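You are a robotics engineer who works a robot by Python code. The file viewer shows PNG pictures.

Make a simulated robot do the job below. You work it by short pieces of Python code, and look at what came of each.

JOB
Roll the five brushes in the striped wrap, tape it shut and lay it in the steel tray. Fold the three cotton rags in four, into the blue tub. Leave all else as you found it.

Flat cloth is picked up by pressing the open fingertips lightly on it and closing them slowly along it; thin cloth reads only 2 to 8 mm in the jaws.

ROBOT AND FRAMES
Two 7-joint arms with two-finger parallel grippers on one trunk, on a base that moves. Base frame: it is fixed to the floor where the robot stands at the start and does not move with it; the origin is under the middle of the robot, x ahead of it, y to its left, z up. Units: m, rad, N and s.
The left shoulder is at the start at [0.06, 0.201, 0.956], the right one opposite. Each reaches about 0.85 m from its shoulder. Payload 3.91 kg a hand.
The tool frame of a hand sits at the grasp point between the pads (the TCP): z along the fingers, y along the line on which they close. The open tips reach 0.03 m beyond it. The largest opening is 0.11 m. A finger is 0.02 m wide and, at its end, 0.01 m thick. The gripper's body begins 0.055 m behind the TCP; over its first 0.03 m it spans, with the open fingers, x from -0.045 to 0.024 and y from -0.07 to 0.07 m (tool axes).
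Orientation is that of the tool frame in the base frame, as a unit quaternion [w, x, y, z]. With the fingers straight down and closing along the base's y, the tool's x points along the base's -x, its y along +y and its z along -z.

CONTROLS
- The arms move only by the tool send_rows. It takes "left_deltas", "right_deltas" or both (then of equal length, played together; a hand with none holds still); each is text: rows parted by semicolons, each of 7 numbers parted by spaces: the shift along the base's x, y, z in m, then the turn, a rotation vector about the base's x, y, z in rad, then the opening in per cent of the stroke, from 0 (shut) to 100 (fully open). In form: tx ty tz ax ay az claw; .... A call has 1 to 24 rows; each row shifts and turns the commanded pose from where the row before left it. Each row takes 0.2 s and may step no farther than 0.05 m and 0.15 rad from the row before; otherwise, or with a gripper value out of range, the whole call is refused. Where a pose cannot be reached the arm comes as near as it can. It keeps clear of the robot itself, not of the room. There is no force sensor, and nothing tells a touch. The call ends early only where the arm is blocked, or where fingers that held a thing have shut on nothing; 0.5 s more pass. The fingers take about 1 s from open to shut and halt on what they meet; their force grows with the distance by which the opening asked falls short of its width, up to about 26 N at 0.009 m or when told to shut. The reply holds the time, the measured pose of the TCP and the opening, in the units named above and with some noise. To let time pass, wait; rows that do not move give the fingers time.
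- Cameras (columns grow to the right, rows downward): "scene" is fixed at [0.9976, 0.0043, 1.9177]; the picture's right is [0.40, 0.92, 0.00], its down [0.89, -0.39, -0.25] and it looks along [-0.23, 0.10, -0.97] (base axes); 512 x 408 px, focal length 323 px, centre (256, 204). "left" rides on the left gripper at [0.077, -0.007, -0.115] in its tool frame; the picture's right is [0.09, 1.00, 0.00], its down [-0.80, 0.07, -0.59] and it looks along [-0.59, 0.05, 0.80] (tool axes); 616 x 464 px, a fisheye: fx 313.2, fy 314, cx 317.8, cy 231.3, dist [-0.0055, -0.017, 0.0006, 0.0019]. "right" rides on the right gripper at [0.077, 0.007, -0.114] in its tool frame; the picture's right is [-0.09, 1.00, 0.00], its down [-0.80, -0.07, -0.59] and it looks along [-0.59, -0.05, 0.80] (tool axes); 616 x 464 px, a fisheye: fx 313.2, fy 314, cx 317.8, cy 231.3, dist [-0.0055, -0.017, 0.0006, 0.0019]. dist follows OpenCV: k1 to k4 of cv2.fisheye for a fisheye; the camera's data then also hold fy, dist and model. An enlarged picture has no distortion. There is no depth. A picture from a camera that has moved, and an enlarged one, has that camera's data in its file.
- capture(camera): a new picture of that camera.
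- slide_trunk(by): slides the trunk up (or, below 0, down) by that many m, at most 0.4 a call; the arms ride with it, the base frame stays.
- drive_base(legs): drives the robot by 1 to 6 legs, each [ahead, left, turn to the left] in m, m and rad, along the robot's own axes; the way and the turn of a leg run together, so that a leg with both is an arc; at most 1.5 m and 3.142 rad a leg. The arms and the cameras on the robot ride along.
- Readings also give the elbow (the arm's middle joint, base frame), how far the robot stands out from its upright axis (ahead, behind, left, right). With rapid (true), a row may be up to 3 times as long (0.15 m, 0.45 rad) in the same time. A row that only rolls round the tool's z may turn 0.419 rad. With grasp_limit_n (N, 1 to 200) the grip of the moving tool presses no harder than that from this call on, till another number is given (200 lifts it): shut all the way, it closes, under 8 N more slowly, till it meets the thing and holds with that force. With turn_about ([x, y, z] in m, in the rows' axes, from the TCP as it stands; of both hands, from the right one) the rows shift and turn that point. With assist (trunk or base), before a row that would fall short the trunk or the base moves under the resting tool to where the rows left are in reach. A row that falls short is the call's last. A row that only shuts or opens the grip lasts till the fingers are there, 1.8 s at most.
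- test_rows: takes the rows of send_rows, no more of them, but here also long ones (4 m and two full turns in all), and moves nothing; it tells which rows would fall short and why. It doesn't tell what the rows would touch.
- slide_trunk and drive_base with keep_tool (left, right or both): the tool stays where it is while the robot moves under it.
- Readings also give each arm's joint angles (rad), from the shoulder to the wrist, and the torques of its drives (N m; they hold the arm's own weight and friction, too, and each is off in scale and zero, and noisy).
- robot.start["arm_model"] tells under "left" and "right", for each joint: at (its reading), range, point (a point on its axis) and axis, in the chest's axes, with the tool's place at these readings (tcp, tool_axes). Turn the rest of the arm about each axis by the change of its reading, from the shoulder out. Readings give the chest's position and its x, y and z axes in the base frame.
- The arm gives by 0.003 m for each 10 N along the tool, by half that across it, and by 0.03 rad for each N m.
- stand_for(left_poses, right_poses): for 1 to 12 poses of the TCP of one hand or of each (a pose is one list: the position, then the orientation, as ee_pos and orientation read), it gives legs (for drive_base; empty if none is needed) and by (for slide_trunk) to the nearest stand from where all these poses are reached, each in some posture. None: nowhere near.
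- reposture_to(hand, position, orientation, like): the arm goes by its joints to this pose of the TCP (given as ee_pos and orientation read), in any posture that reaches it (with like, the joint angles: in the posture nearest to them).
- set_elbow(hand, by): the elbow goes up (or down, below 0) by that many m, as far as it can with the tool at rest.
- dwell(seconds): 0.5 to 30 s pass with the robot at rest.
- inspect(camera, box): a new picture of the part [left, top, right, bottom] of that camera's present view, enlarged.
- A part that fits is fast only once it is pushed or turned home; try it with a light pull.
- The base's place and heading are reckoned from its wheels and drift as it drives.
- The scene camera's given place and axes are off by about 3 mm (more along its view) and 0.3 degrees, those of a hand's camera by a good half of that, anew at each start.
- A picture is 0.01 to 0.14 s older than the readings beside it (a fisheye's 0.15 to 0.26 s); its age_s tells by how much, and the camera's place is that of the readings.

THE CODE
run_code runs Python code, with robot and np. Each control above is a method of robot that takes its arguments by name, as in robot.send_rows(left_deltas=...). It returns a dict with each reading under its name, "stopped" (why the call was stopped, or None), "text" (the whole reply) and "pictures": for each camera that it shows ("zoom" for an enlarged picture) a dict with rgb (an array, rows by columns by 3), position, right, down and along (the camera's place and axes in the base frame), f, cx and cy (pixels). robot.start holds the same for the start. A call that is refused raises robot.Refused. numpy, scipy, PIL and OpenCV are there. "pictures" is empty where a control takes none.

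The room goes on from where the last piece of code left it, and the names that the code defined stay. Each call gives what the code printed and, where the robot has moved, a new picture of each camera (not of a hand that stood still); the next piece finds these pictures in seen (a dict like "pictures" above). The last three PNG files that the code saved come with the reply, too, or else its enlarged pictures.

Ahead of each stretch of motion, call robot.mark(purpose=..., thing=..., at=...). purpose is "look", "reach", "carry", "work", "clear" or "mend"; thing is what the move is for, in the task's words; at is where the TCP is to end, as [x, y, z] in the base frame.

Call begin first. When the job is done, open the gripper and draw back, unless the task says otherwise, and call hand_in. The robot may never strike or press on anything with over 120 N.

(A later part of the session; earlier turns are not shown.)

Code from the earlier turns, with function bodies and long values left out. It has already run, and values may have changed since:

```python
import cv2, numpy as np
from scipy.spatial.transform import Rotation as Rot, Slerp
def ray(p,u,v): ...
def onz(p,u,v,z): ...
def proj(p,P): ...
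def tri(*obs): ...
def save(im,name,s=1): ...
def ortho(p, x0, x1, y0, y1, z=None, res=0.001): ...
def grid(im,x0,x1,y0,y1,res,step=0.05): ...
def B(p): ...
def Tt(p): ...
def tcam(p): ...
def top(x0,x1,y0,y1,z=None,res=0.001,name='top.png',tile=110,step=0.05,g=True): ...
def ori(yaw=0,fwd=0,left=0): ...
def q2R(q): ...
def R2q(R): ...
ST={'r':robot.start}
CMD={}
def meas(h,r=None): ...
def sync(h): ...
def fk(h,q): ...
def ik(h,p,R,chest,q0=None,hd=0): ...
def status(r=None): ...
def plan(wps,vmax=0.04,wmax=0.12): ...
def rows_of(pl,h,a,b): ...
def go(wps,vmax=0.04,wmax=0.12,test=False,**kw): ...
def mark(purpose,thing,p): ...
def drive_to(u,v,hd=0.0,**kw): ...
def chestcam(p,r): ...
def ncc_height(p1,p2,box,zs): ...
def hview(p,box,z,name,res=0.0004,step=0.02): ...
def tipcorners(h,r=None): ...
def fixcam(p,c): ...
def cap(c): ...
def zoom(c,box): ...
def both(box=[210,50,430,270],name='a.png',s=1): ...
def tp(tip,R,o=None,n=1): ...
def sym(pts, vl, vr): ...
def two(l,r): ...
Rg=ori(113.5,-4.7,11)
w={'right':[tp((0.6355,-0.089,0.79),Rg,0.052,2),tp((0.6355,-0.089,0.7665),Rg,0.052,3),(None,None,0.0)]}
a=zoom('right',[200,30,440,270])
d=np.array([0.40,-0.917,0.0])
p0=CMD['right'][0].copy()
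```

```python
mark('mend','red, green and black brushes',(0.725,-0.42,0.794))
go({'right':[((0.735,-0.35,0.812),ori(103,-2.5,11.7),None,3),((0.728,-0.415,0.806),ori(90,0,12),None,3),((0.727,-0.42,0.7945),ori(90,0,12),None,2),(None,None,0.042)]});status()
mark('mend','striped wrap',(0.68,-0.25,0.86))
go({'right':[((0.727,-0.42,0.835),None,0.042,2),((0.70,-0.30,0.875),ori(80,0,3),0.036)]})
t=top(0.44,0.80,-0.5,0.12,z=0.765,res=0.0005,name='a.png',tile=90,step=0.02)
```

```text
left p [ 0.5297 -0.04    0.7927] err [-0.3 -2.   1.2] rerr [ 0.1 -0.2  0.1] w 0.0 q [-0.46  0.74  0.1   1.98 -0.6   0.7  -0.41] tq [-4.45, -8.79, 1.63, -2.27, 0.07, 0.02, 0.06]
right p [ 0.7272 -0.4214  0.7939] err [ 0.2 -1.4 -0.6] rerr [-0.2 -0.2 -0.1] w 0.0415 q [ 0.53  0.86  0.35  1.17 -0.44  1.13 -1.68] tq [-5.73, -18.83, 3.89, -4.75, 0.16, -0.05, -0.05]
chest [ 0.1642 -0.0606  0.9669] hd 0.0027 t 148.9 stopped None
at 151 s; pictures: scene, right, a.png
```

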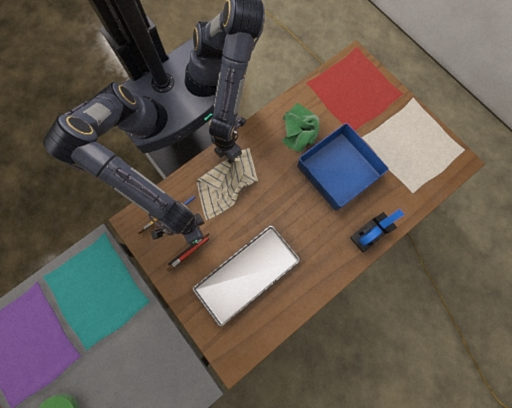

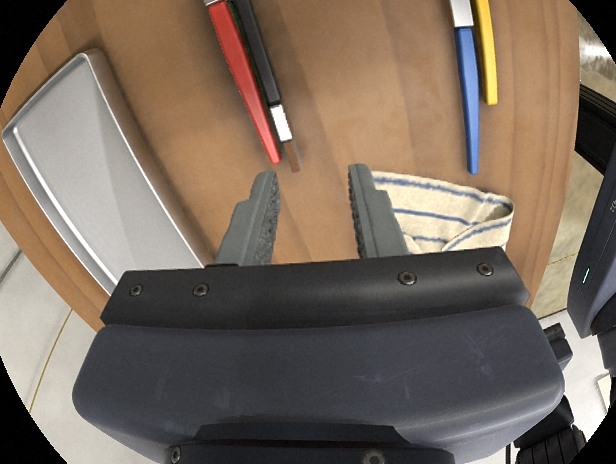

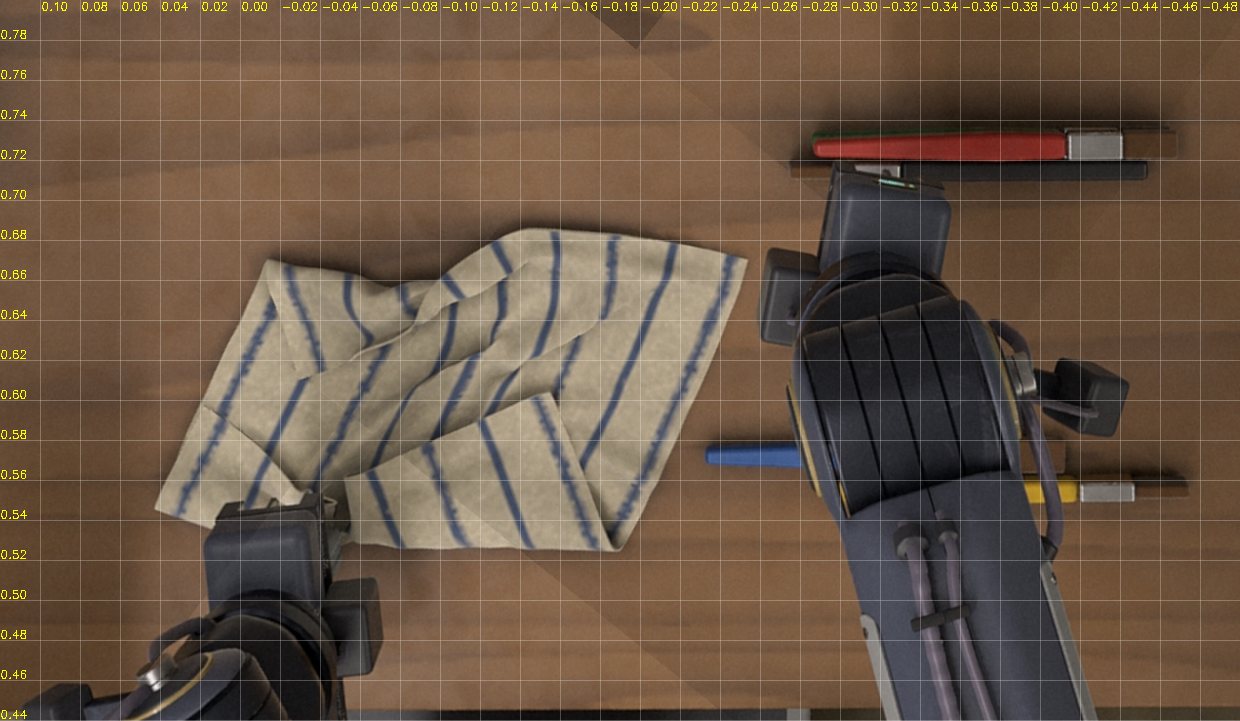

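```python
mark('mend','striped wrap',(0.652,-0.224,0.79))
w=two([((0.531,-0.036,0.83),None,0.0,2),((0.55,0.06,0.87),ori(-88),0.03),((0.56,0.10,0.885),ori(-90,0,-5),0.04),None,None],
      [((0.665,-0.24,0.84),ori(86),0.035),((0.653,-0.224,0.80),ori(84),0.035,2),((0.653,-0.224,0.7897),None,None,2),(None,None,None,1),((0.650,-0.224,0.7900),None,0.0,4)])
go(w,test=True);go(w,grasp_limit_n=20);status()
t=top(0.44,0.80,-0.3,0.12,z=0.765,res=0.0005,name='a.png',tile=90,step=0.02)
```

```text
12 rows: every row is in reach
left p [0.5587 0.099  0.8851] err [-1.3 -1.   0.1] rerr [ 0.  -0.1  0.3] w 0.0401 q [-0.05  0.34  0.18  1.98 -0.4   0.92 -1.09] tq [-4.07, -8.09, 2.57, -4.23, 0.03, -0.14, 0.01]
right p [ 0.6511 -0.2242  0.7918] err [ 1.1 -0.2  1.8] rerr [ 0.  -0.4 -0.1] w 0.0024 q [ 0.05  0.74  0.21  1.7  -0.67  0.86 -0.87] tq [-4.73, -13.04, 2.81, -3.26, 0.01, -0.12, -0.05]
chest [ 0.1638 -0.0594  0.9669] hd 0.0027 t 154.4 stopped None
at 154 s; pictures: scene, right, left, a.png
```

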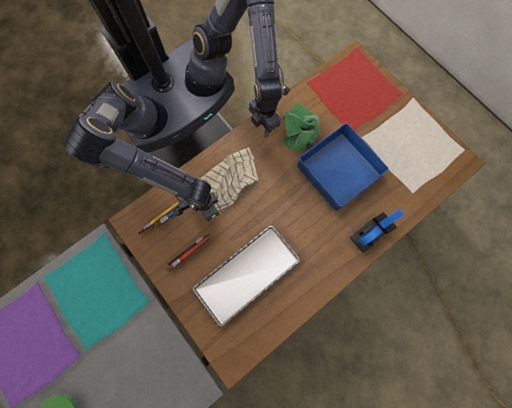

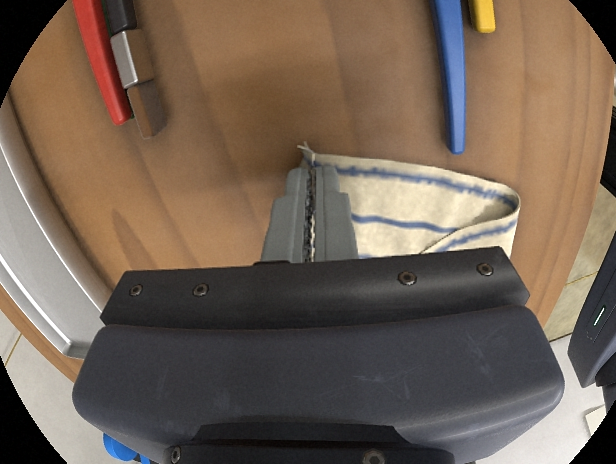

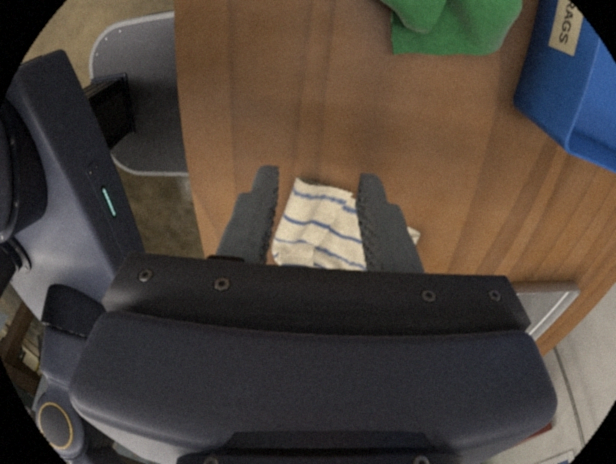

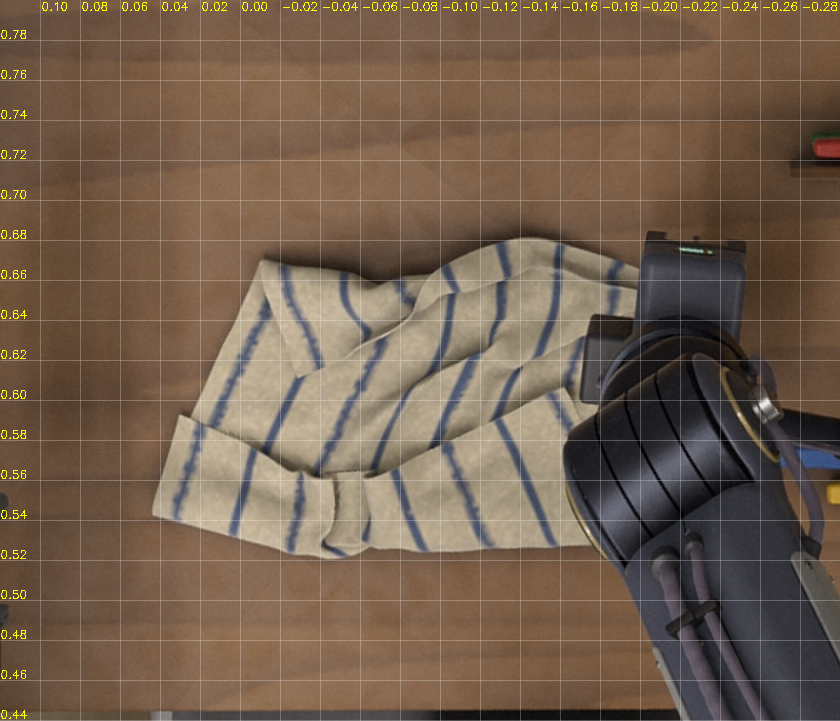

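```python
mark('mend','striped wrap',(0.63,-0.11,1.12))
w=two([((0.57,0.115,0.90),ori(-90,0,-15),0.05),((0.59,0.125,0.93),ori(-90,0,-38),0.06),((0.61,0.12,0.95),ori(-90,0,-55),0.07)],
      [((0.645,-0.20,0.87),ori(87),None),((0.635,-0.14,1.0),ori(90,0,8),None),((0.63,-0.11,1.125),ori(90,0,15),None,5)])
go(w,test=True);go(w);status()
L1=cap('left');s=zoom('scene',[170,100,290,220]);save(s['rgb'],'a.png',1.8)
```

```text
12 rows: every row is in reach
left p [0.6092 0.1202 0.9498] err [-0.8  0.2 -0.2] rerr [ 0.1  0.  -0. ] w 0.0711 q [ 0.53  0.43  0.36  1.72  0.48  1.19 -1.99] tq [-4.66, -10.77, 3.9, -3.91, 0.58, 0.2, -0.02]
right p [ 0.6303 -0.1107  1.1251] err [ 0.3 -0.7  0.1] rerr [-0.4  0.  -0.2] w 0.0024 q [-0.2   0.48  0.47  1.13 -0.29  1.63 -0.94] tq [-3.77, -12.75, 3.2, -5.94, 0.31, -0.17, -0.12]
chest [ 0.164  -0.0591  0.9669] hd 0.0027 t 158.3 stopped None
at 158 s; pictures: scene, right, left, a.png
```

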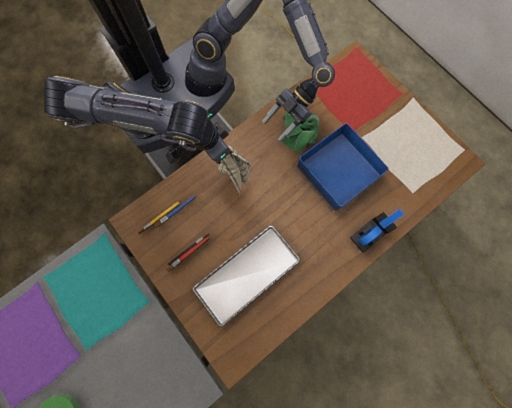

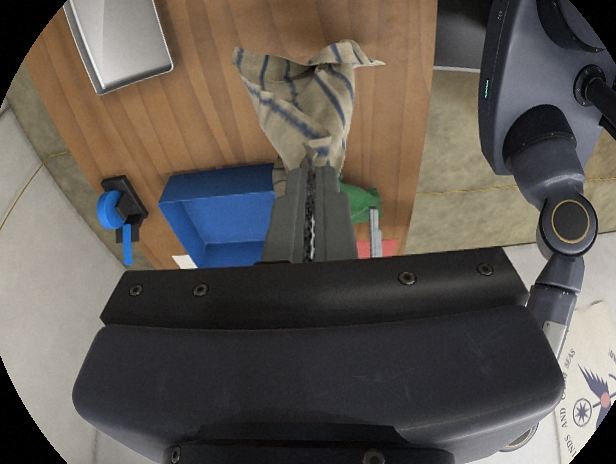

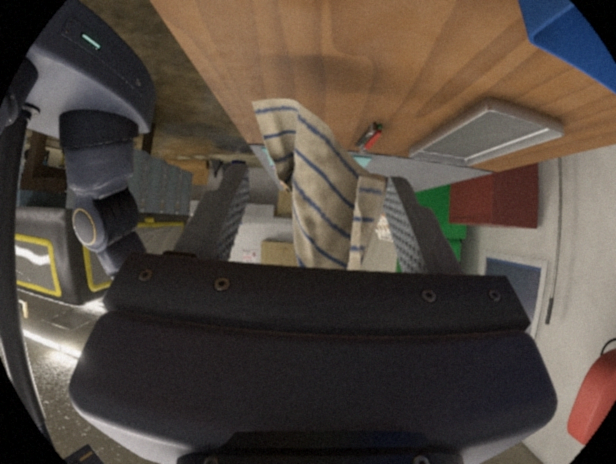

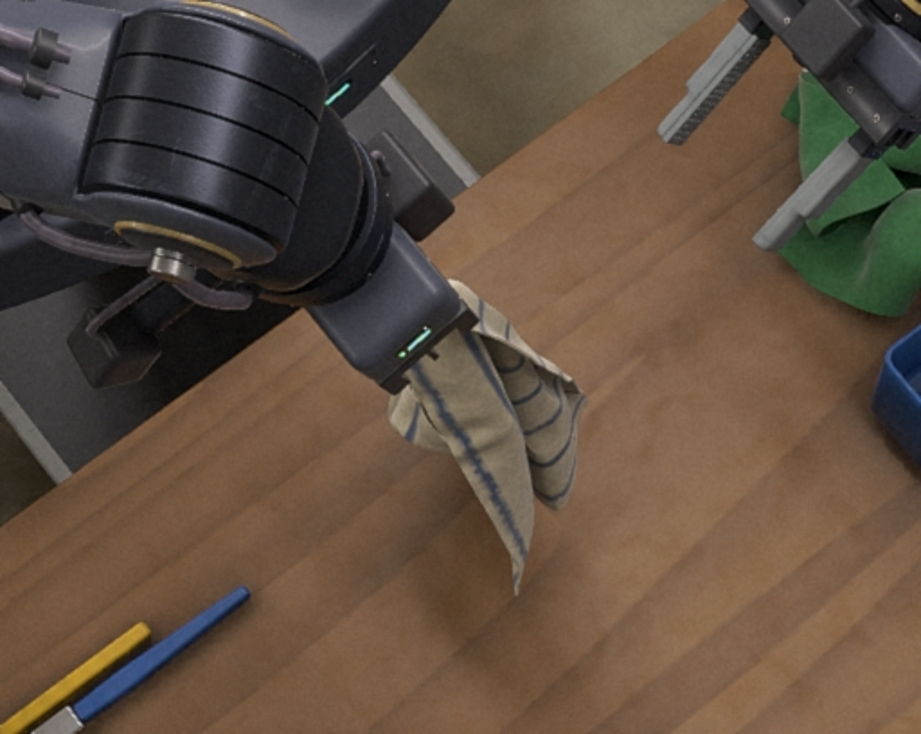

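```python
robot.mark(purpose='mend',thing='striped wrap',at=[float(x) for x in B(CMD['left'][0])])
a=zoom('left',[225,80,425,280]);b=zoom('right',[215,20,405,210]);s=zoom('scene',[205,135,265,195])
save(np.flipud(np.fliplr(a['rgb'])),'a.png',1.5);save(b['rgb'],'b.png',1.5);save(s['rgb'],'c.png',1.8)
print(a['rgb'].shape,b['rgb'].shape,s['rgb'].shape)
```

```text
(616, 616, 3) (616, 616, 3) (408, 512, 3)
at 159 s; pictures: a.png, b.png, c.png
```

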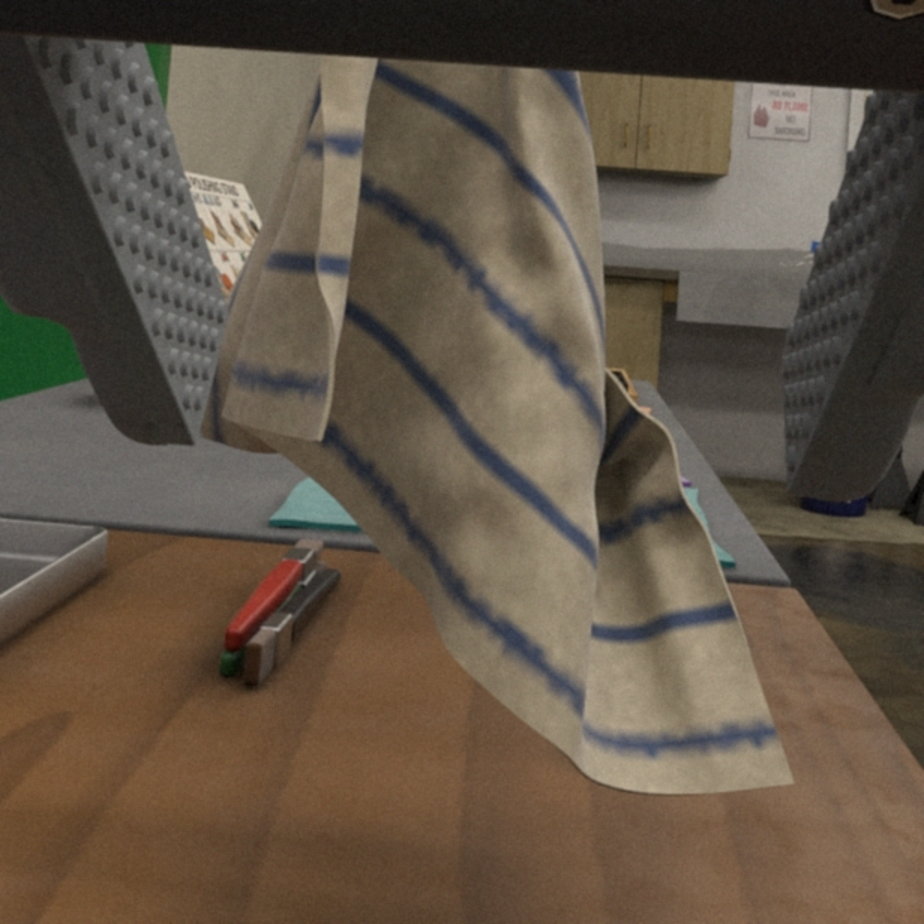

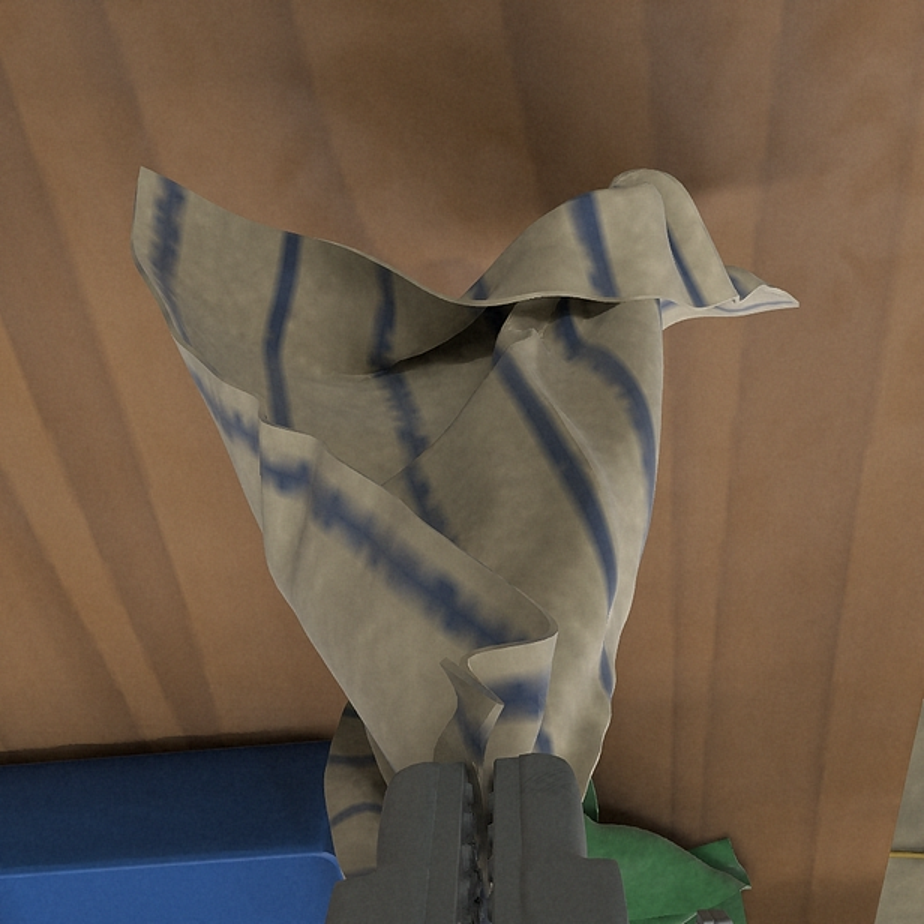

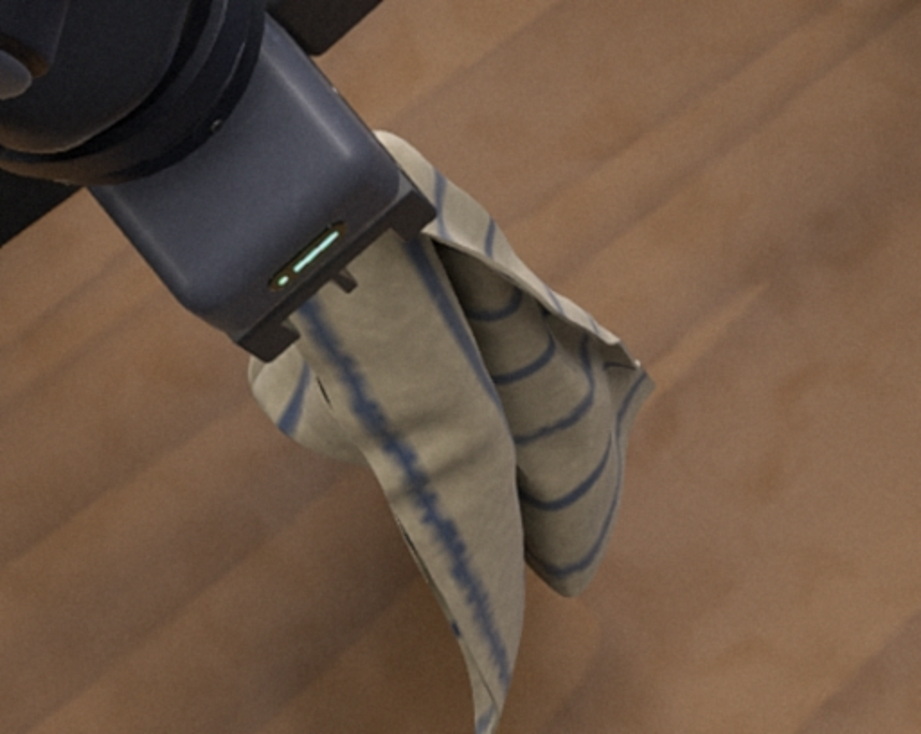

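```python
def fl(x,y): return (924-x)/1.5,(924-y)/1.5
for sc in[(638,363),(652,385)]:
    print('corner',*tri((a,*fl(322,440)),(s,sc[0]/1.8,sc[1]/1.8)))
def epi(p1,uv,p2,ts):
    o,d=ray(p1,*uv);return [(round(t,3),(o+d*t).round(4),proj(p2,o+d*t).round(1)) for t in ts]
for uv in[(322,440),(222,418),(348,265),(362,145),(793,782)]:
    print(uv)
    for t,P,q in epi(a,fl(*uv),s,[0.29,0.31,0.33,0.35,0.37]): print('   ',t,P,(q*1.8).round(0))
```

```text
corner [ 0.6489 -0.0293  0.9069] [0.0043, 0.0043]
corner [ 0.6524 -0.0305  0.9057] [0.0009, 0.0009]
(322, 440)
    0.29 [ 0.6522 -0.0244  0.9064] [672. 372.]
    0.31 [ 0.6557 -0.0438  0.9032] [624. 428.]
    0.33 [ 0.6592 -0.0632  0.9001] [576. 484.]
    0.35 [ 0.6626 -0.0827  0.8969] [528. 539.]
    0.37 [ 0.6661 -0.1021  0.8937] [480. 595.]
(222, 418)
    0.29 [ 0.6739 -0.0202  0.9101] [734. 417.]
    0.31 [ 0.6789 -0.0393  0.9072] [690. 477.]
    0.33 [ 0.6839 -0.0585  0.9043] [645. 536.]
    0.35 [ 0.6888 -0.0776  0.9013] [601. 595.]
    0.37 [ 0.6938 -0.0968  0.8984] [557. 655.]
(348, 265)
    0.29 [ 0.6501 -0.0284  0.9455] [653. 321.]
    0.31 [ 0.6534 -0.0481  0.945 ] [601. 376.]
    0.33 [ 0.6567 -0.0678  0.9445] [550. 430.]
    0.35 [ 0.66   -0.0876  0.944 ] [498. 485.]
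    0.37 [ 0.6633 -0.1073  0.9435] [446. 540.]
(362, 145)
    0.29 [ 0.6489 -0.028   0.9727] [649. 277.]
    0.31 [ 0.6521 -0.0477  0.9741] [596. 330.]
    0.33 [ 0.6553 -0.0674  0.9755] [543. 382.]
    0.35 [ 0.6586 -0.087   0.9769] [489. 436.]
    0.37 [ 0.6618 -0.1067  0.9782] [435. 490.]
(793, 782)
    0.29 [ 0.5476 -0.0074  0.8479] [496. 148.]
    0.31 [ 0.5439 -0.0257  0.8407] [440. 185.]
    0.33 [ 0.5401 -0.044   0.8335] [385. 222.]
    0.35 [ 0.5364 -0.0623  0.8263] [330. 258.]
    0.37 [ 0.5327 -0.0805  0.819 ] [276. 294.]
at 159 s; pictures: none, as the robot has not moved
```

```python
RZ=lambda a:Rot.from_euler('z',a,degrees=True)
Rg=RZ(20)*ori(-90,0,-75);tip=np.array([0.661,-0.054,0.920]);ax=Rg.apply([0,0,1])
mark('mend','striped wrap',tip-0.03*ax)
w={'left':[tp(tip-0.06*ax,Rg,0.045),tp(tip-0.012*ax,Rg,0.042,3)]}
go(w,test=True);go(w);status()
a=zoom('left',[225,80,425,280]);s=zoom('scene',[215,135,275,195])
save(np.flipud(np.fliplr(a['rgb'])),'a.png',1.2);save(s['rgb'],'c.png',1.6)
```

```text
8 rows: every row is in reach
left p [ 0.6457 -0.0166  0.9304] err [-1.4 -0.7 -0.5] rerr [-0.1  0.1  0.1] w 0.0411 q [ 0.52  0.65  0.6   1.99  1.24  0.61 -2.46] tq [-4.65, -10.75, 5.28, -2.61, 0.19, 0.72, 0.02]
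right p [ 0.6299 -0.1106  1.1245] err [-0.1 -0.6 -0.5] rerr [-0.4  0.  -0.2] w 0.0024 q [-0.2   0.48  0.47  1.13 -0.29  1.63 -0.94] tq [-4.17, -12.27, 3.22, -6.12, 0.25, -0.22, -0.08]
chest [ 0.164  -0.0592  0.9659] hd 0.0027 t 161.0 stopped None
at 161 s; pictures: scene, left, a.png, c.png
```

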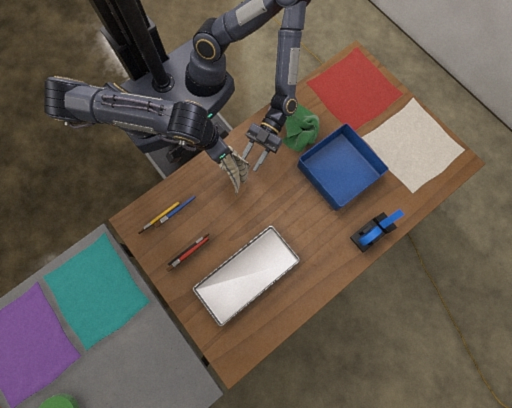

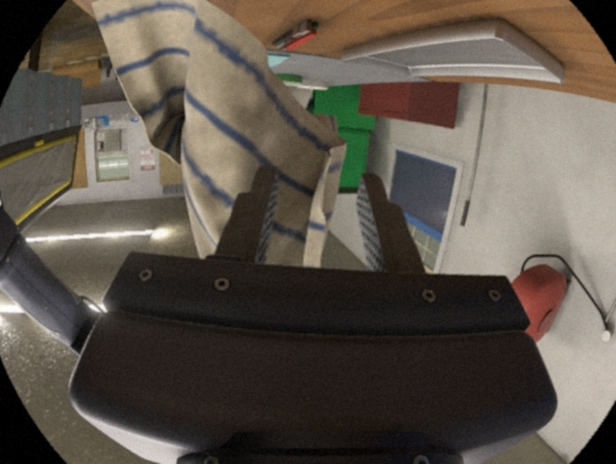

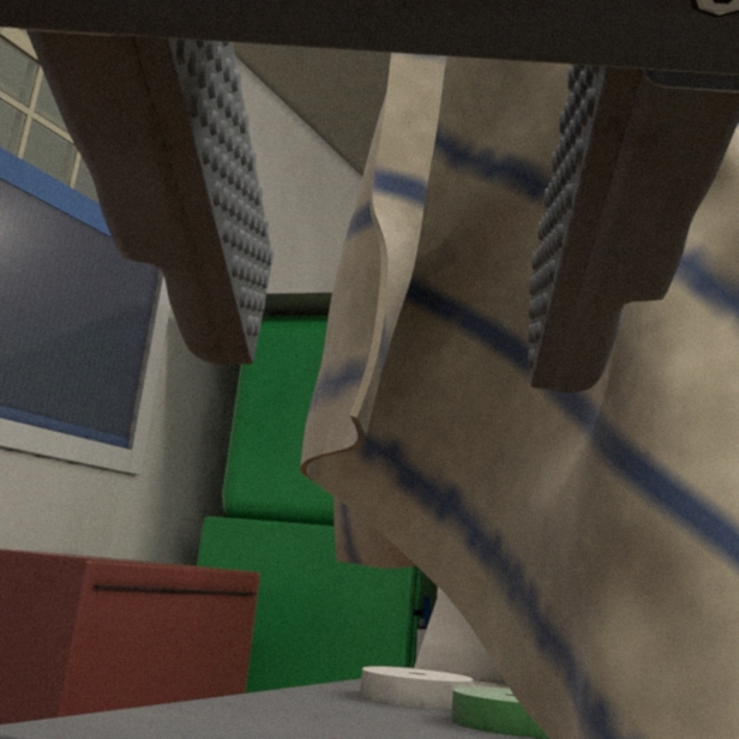

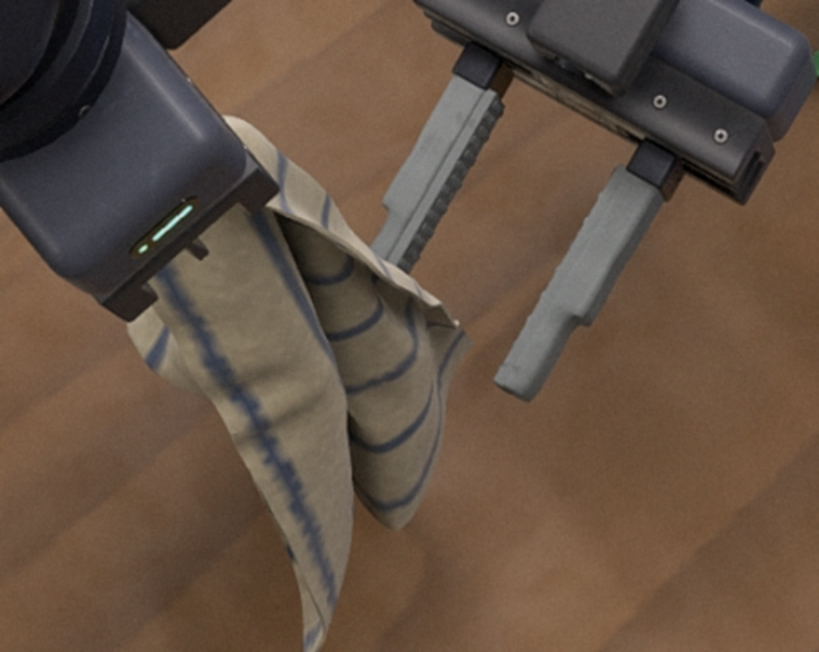

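```python
mark('mend','striped wrap',tip-0.03*ax)
go({'left':[tp(tip+[0,0,-0.002],Rg,0.04,2),(None,None,0.0)]});status()
assert ST['r']['left_width']>0.0005
mark('mend','striped wrap',(0.62,0.06,1.07))
w=two([tp((0.645,-0.015,0.965),RZ(12)*ori(-90,0,-55),None),tp((0.62,0.042,1.045),ori(-90,0,-25),None,5)],
      [tp((0.628,-0.13,1.08),ori(90,0,15),None),tp((0.62,-0.165,1.045),ori(90,0,12),None)])
go(w,test=True);go(w);status()
s=zoom('scene',[170,100,290,220]);save(s['rgb'],'a.png',1.8)
```

```text
left p [ 0.6501 -0.0279  0.9246] err [-1.  -1.2 -1.2] rerr [ 0.1  0.1 -0. ] w 0.002 q [ 0.5   0.69  0.61  1.97  1.26  0.57 -2.49] tq [-5.08, -10.78, 5.83, -2.69, 0.25, 0.68, -0.04]
right p [ 0.6301 -0.1107  1.1244] err [ 0.1 -0.7 -0.6] rerr [-0.4  0.  -0.2] w 0.0024 q [-0.2   0.48  0.47  1.13 -0.29  1.63 -0.94] tq [-4.18, -12.53, 3.44, -6.08, 0.27, -0.21, -0.08]
chest [ 0.1641 -0.0592  0.9659] hd 0.0027 t 164.1 stopped None
9 rows: every row is in reach
left p [0.6189 0.0541 1.0713] err [-1.1 -0.6 -0.9] rerr [0.2 0.1 0.2] w 0.002 q [-0.09  0.3   0.22  1.43  0.02  1.39 -1.27] tq [-3.38, -8.79, 1.6, -5.87, -0.03, -0.04, 0.0]
right p [ 0.6201 -0.1722  1.0739] err [ 0.1 -1.  -0.4] rerr [ 0.4 -0.1  0.1] w 0.0024 q [-0.04  0.36  0.44  1.37 -0.28  1.5  -1.08] tq [-3.16, -12.14, 2.39, -6.46, -0.31, 0.24, -0.01]
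chest [ 0.1639 -0.0596  0.9659] hd 0.0027 t 166.5 stopped None
at 167 s; pictures: scene, right, left, a.png
```

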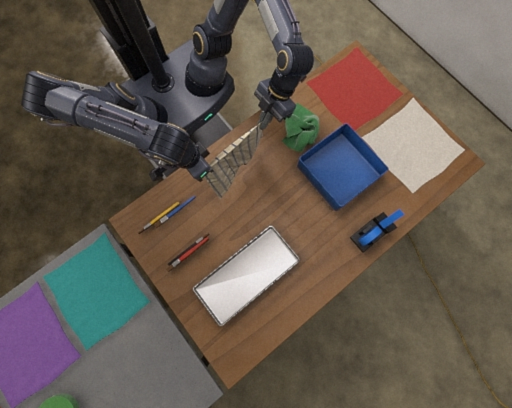

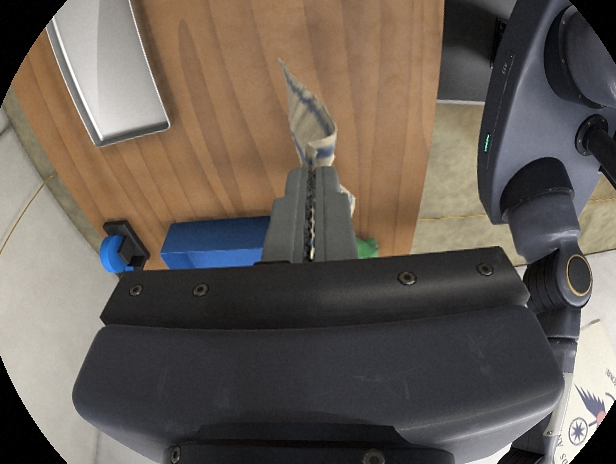

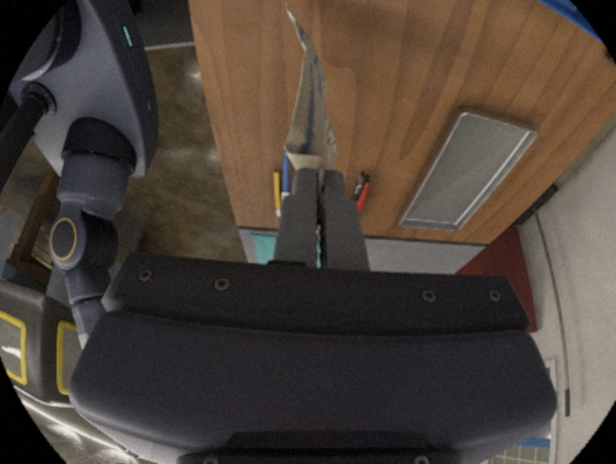

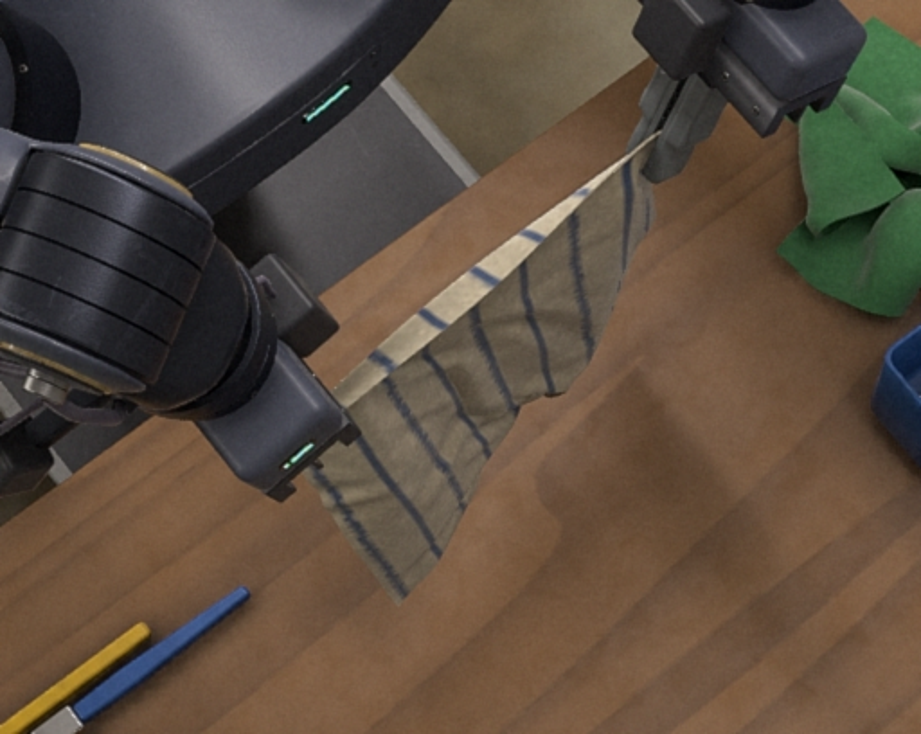

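```python
mark('mend','striped wrap',(0.765,-0.17,0.80))
def hold2(pts,vl,vr):
    return {'left':[tp((u,vl,z),ori(-90,f,-ll),o,n) for u,z,f,ll,o,n in pts],'right':[tp((u,vr,z),ori(90,f,ll*0.5),o,n) for u,z,f,ll,o,n in pts]}
w=hold2([(0.53,1.012,0,22,None,3),(0.515,0.985,0,20,None,2),(0.60,0.885,-8,16,None,4),(0.70,0.805,-18,12,None,4),(0.755,0.775,-22,10,None,3)],0.043,-0.166)
go(w,test=True);go(w);status()
t=top(0.44,0.80,-0.3,0.12,z=0.765,res=0.0004,name='a.png',tile=75,step=0.02)
```

```text
16 rows: every row is in reach
left p [0.7655 0.0476 0.802 ] err [-0.7 -0.5 -0.4] rerr [ 0.1 -0.2  0.2] w 0.002 q [-0.08  1.27  0.1   0.62 -0.2   1.65 -1.35] tq [-7.9, -16.1, 1.43, -4.76, 0.15, 0.37, -0.03]
right p [ 0.7668 -0.17    0.8024] err [ 0.5 -1.4 -0.3] rerr [ 0.   0.  -0.2] w 0.0024 q [-0.05  1.3   0.29  0.58 -0.44  1.71 -1.28] tq [-6.65, -20.59, 2.38, -4.9, 0.07, 0.3, -0.06]
chest [ 0.1652 -0.0595  0.9661] hd 0.0027 t 170.4 stopped None
at 170 s; pictures: scene, right, left, a.png
```

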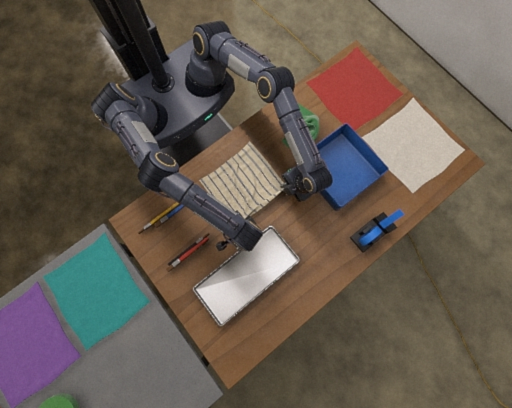

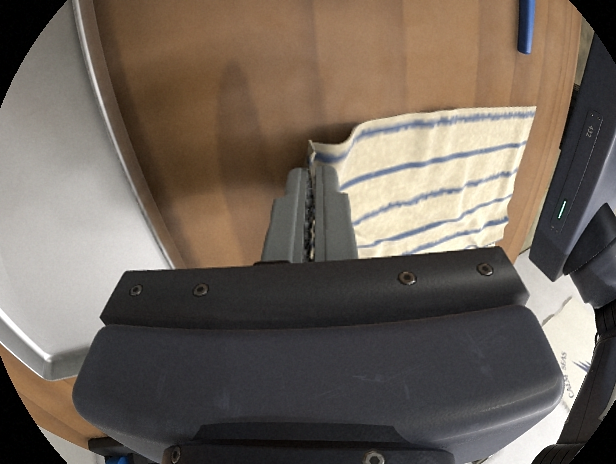

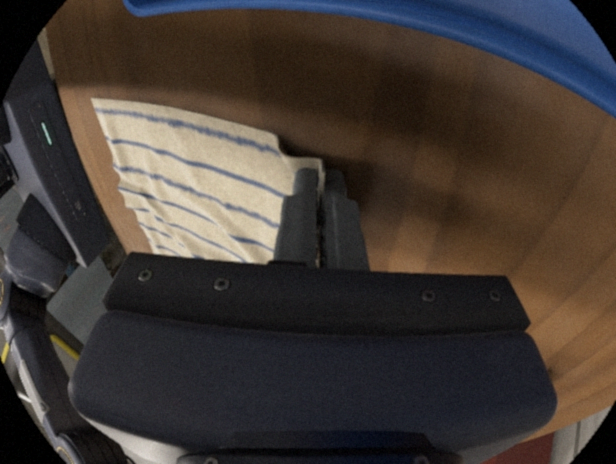

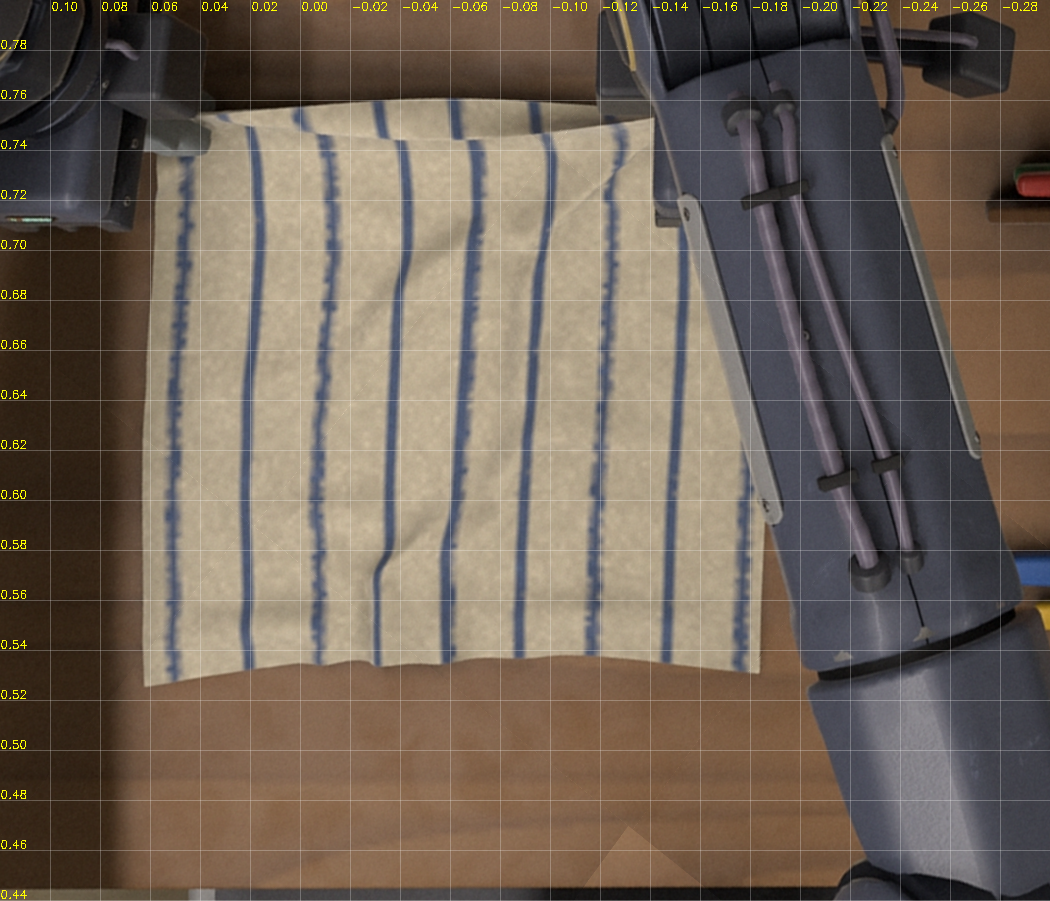

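```python
mark('clear','striped wrap',(0.79,-0.17,0.81))
w=hold2([(0.755,0.772,-22,10,0.018,1),(0.775,0.770,-12,7,0.02,2),(0.805,0.772,-2,4,0.022,3)],0.043,-0.166)
w['left']+= [((0.80,0.045,0.85),ori(-90,0,-2),0.03,2),((0.70,0.08,0.89),ori(-90,0,0),0.034),((0.62,0.10,0.89),None,0.034)]
w['right']+=[((0.80,-0.175,0.845),ori(90,0,2),0.03),((0.745,-0.33,0.855),ori(90,0,0),0.045),((0.724,-0.372,0.835),ori(90),0.05)]
go(w,test=True);go(w);status()
t=top(0.48,0.84,-0.3,0.12,z=0.762,res=0.0005,name='a.png',tile=90,step=0.02)
R1=cap('right');a=zoom('right',[200,0,440,270]);hview(a,(0.66,0.78,-0.48,-0.26),0.771,'b.png',res=0.00025,step=0.01)
```

```text
16 rows: every row is in reach
left p [0.6188 0.0992 0.8895] err [-1.2 -0.8 -0.5] rerr [0. 0. 0.] w 0.034 q [-0.22  0.48 -0.01  1.75 -0.4   1.02 -1.13] tq [-4.97, -9.45, 2.44, -4.62, -0.03, -0.08, -0.03]
right p [ 0.7243 -0.3723  0.8344] err [ 0.3 -0.3 -0.6] rerr [-0.2 -0.1  0.2] w 0.0483 q [ 0.28  0.74  0.21  1.31 -0.56  1.11 -1.45] tq [-5.62, -16.97, 3.37, -5.43, 0.0, 0.0, -0.01]
chest [ 0.1643 -0.06    0.9661] hd 0.0027 t 174.7 stopped None
at 175 s; pictures: scene, right, left, a.png, b.png
```

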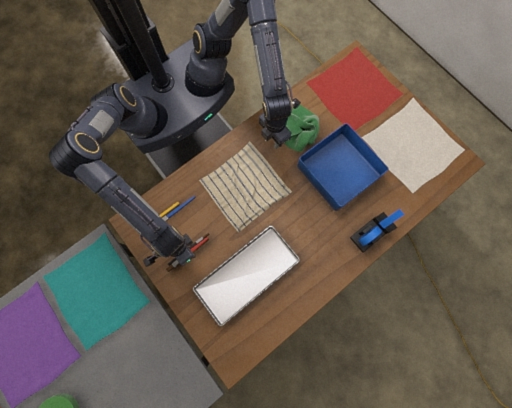

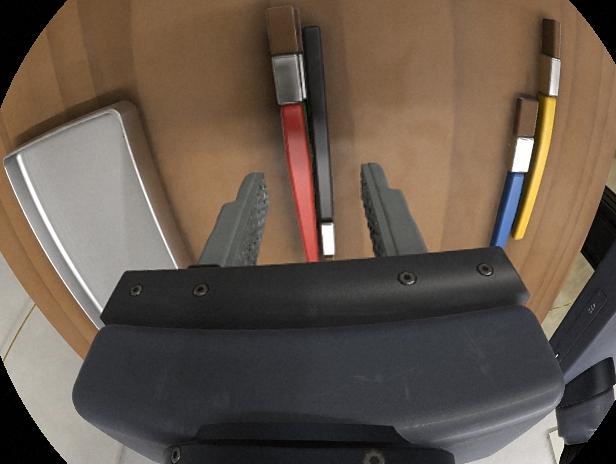

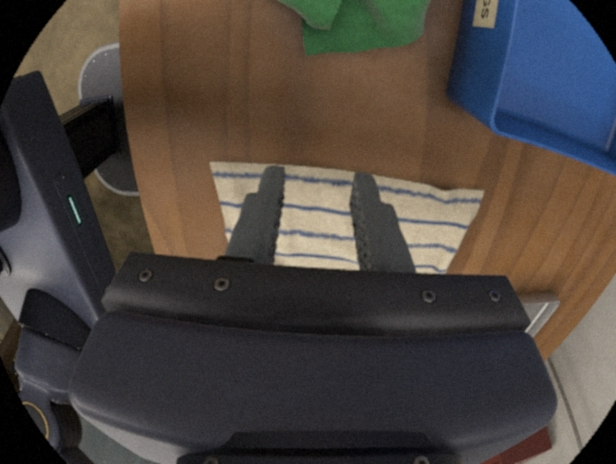

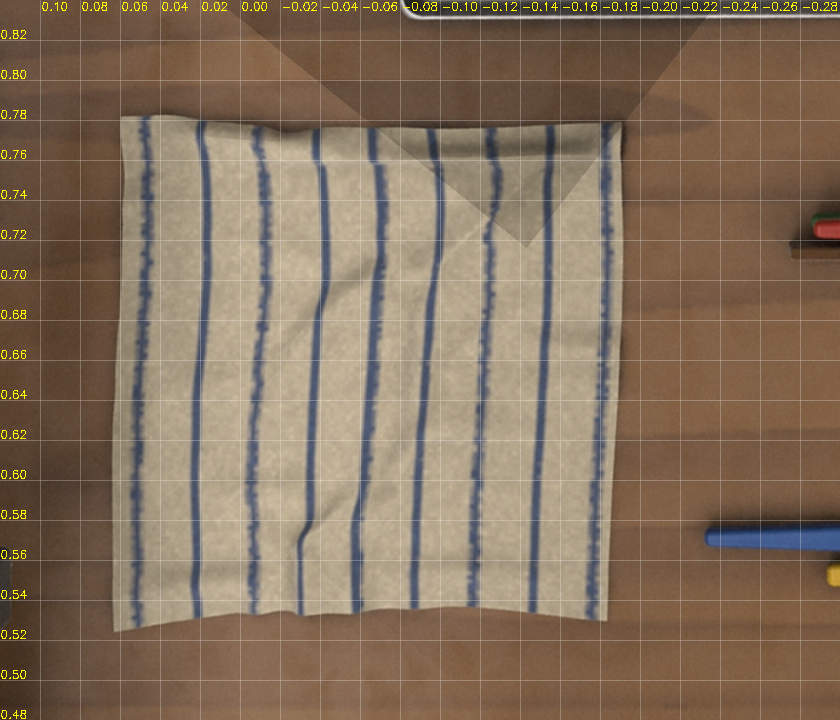

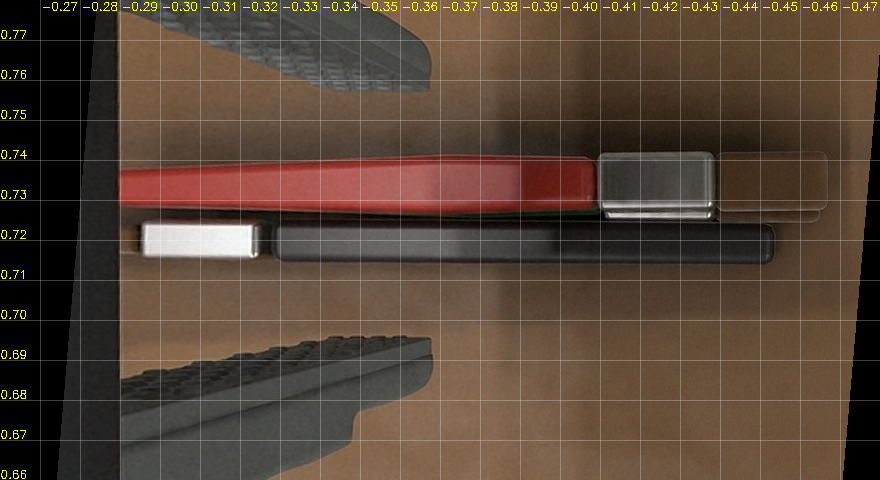

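```python
mark('mend','red, green and black brushes',(0.728,-0.372,0.7935))
go({'right':[((0.728,-0.372,0.7935),ori(90),0.042,3),(None,None,0.0)]},grasp_limit_n=8);status()
assert ST['r']['right_width']>0.02
mark('mend','red, green and black brushes',(0.708,-0.066,0.7965))
go({'right':[((0.727,-0.36,0.812),None,None,3),((0.712,-0.15,0.82),ori(89.5),None,7),((0.708,-0.067,0.812),ori(89),None,4),((0.708,-0.066,0.7965),None,None,3),(None,None,0.04)]},vmax=0.032);status()
R1=cap('right')
```

```text
left p [0.6188 0.0992 0.8895] err [-1.2 -0.8 -0.5] rerr [0. 0. 0.] w 0.034 q [-0.22  0.48 -0.01  1.75 -0.4   1.02 -1.13] tq [-5.32, -9.82, 2.11, -4.43, -0.03, -0.04, 0.0]
right p [ 0.7284 -0.3726  0.7933] err [ 0.4 -0.6 -0.2] rerr [-0.1 -0.2  0.2] w 0.0245 q [ 0.3   0.82  0.19  1.31 -0.57  1.03 -1.44] tq [-5.44, -18.06, 3.29, -5.07, -0.03, -0.06, -0.04]
chest [ 0.1643 -0.0599  0.9661] hd 0.0027 t 180.8 stopped None
left p [0.6187 0.0999 0.8893] err [-1.3 -0.1 -0.7] rerr [-0.2  0.   0. ] w 0.034 q [-0.22  0.48 -0.01  1.75 -0.4   1.02 -1.13] tq [-5.05, -9.67, 2.33, -4.49, -0.03, -0.1, -0.02]
right p [ 0.7082 -0.0667  0.7962] err [ 0.2 -0.7 -0.3] rerr [-0.  -0.2  0.2] w 0.0405 q [-0.26  1.03  0.22  1.28 -0.59  1.06 -0.82] tq [-5.49, -17.79, 3.41, -5.07, -0.03, -0.15, -0.08]
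chest [ 0.1644 -0.0592  0.9655] hd 0.0027 t 185.7 stopped None
at 186 s; pictures: scene, right
```

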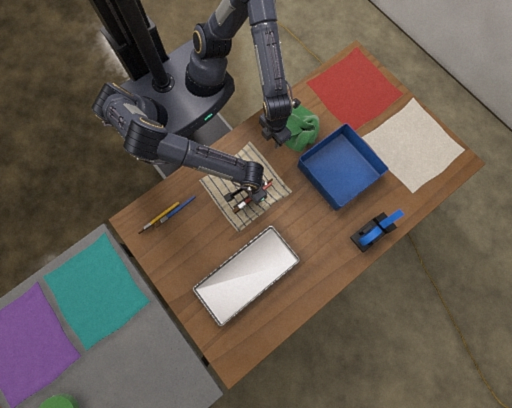

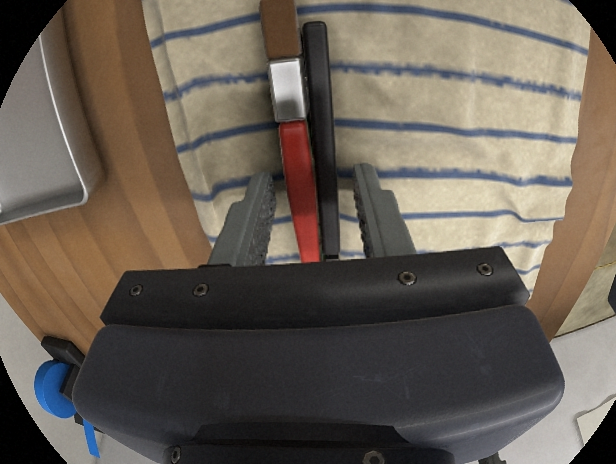

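```python
mark('mend','yellow and blue brushes',(0.557,-0.436,0.83))
go({'right':[((0.708,-0.072,0.84),None,0.042,2),((0.60,-0.35,0.86),ori(90),0.034),((0.557,-0.436,0.828),ori(90),0.032)]});status()
R1=cap('right');a=zoom('right',[200,30,440,270]);hview(a,(0.52,0.62,-0.50,-0.30),0.771,'b.png',res=0.00025,step=0.01)
t=top(0.48,0.84,-0.3,0.12,z=0.77,res=0.0005,name='a.png',tile=90,step=0.02)
```

```text
left p [0.6187 0.0991 0.8895] err [-1.3 -0.9 -0.5] rerr [0. 0. 0.] w 0.034 q [-0.22  0.48 -0.01  1.75 -0.4   1.02 -1.13] tq [-5.18, -9.76, 2.33, -4.6, 0.0, -0.1, 0.01]
right p [ 0.5571 -0.4373  0.8272] err [ 0.1 -1.3 -0.8] rerr [-0.2  0.1  0.2] w 0.0316 q [ 0.5   0.36  0.12  1.88 -0.51  0.83 -1.63] tq [-3.63, -12.43, 2.35, -4.42, -0.09, 0.0, 0.0]
chest [ 0.1638 -0.06    0.9655] hd 0.0027 t 188.9 stopped None
at 189 s; pictures: scene, right, b.png, a.png
```

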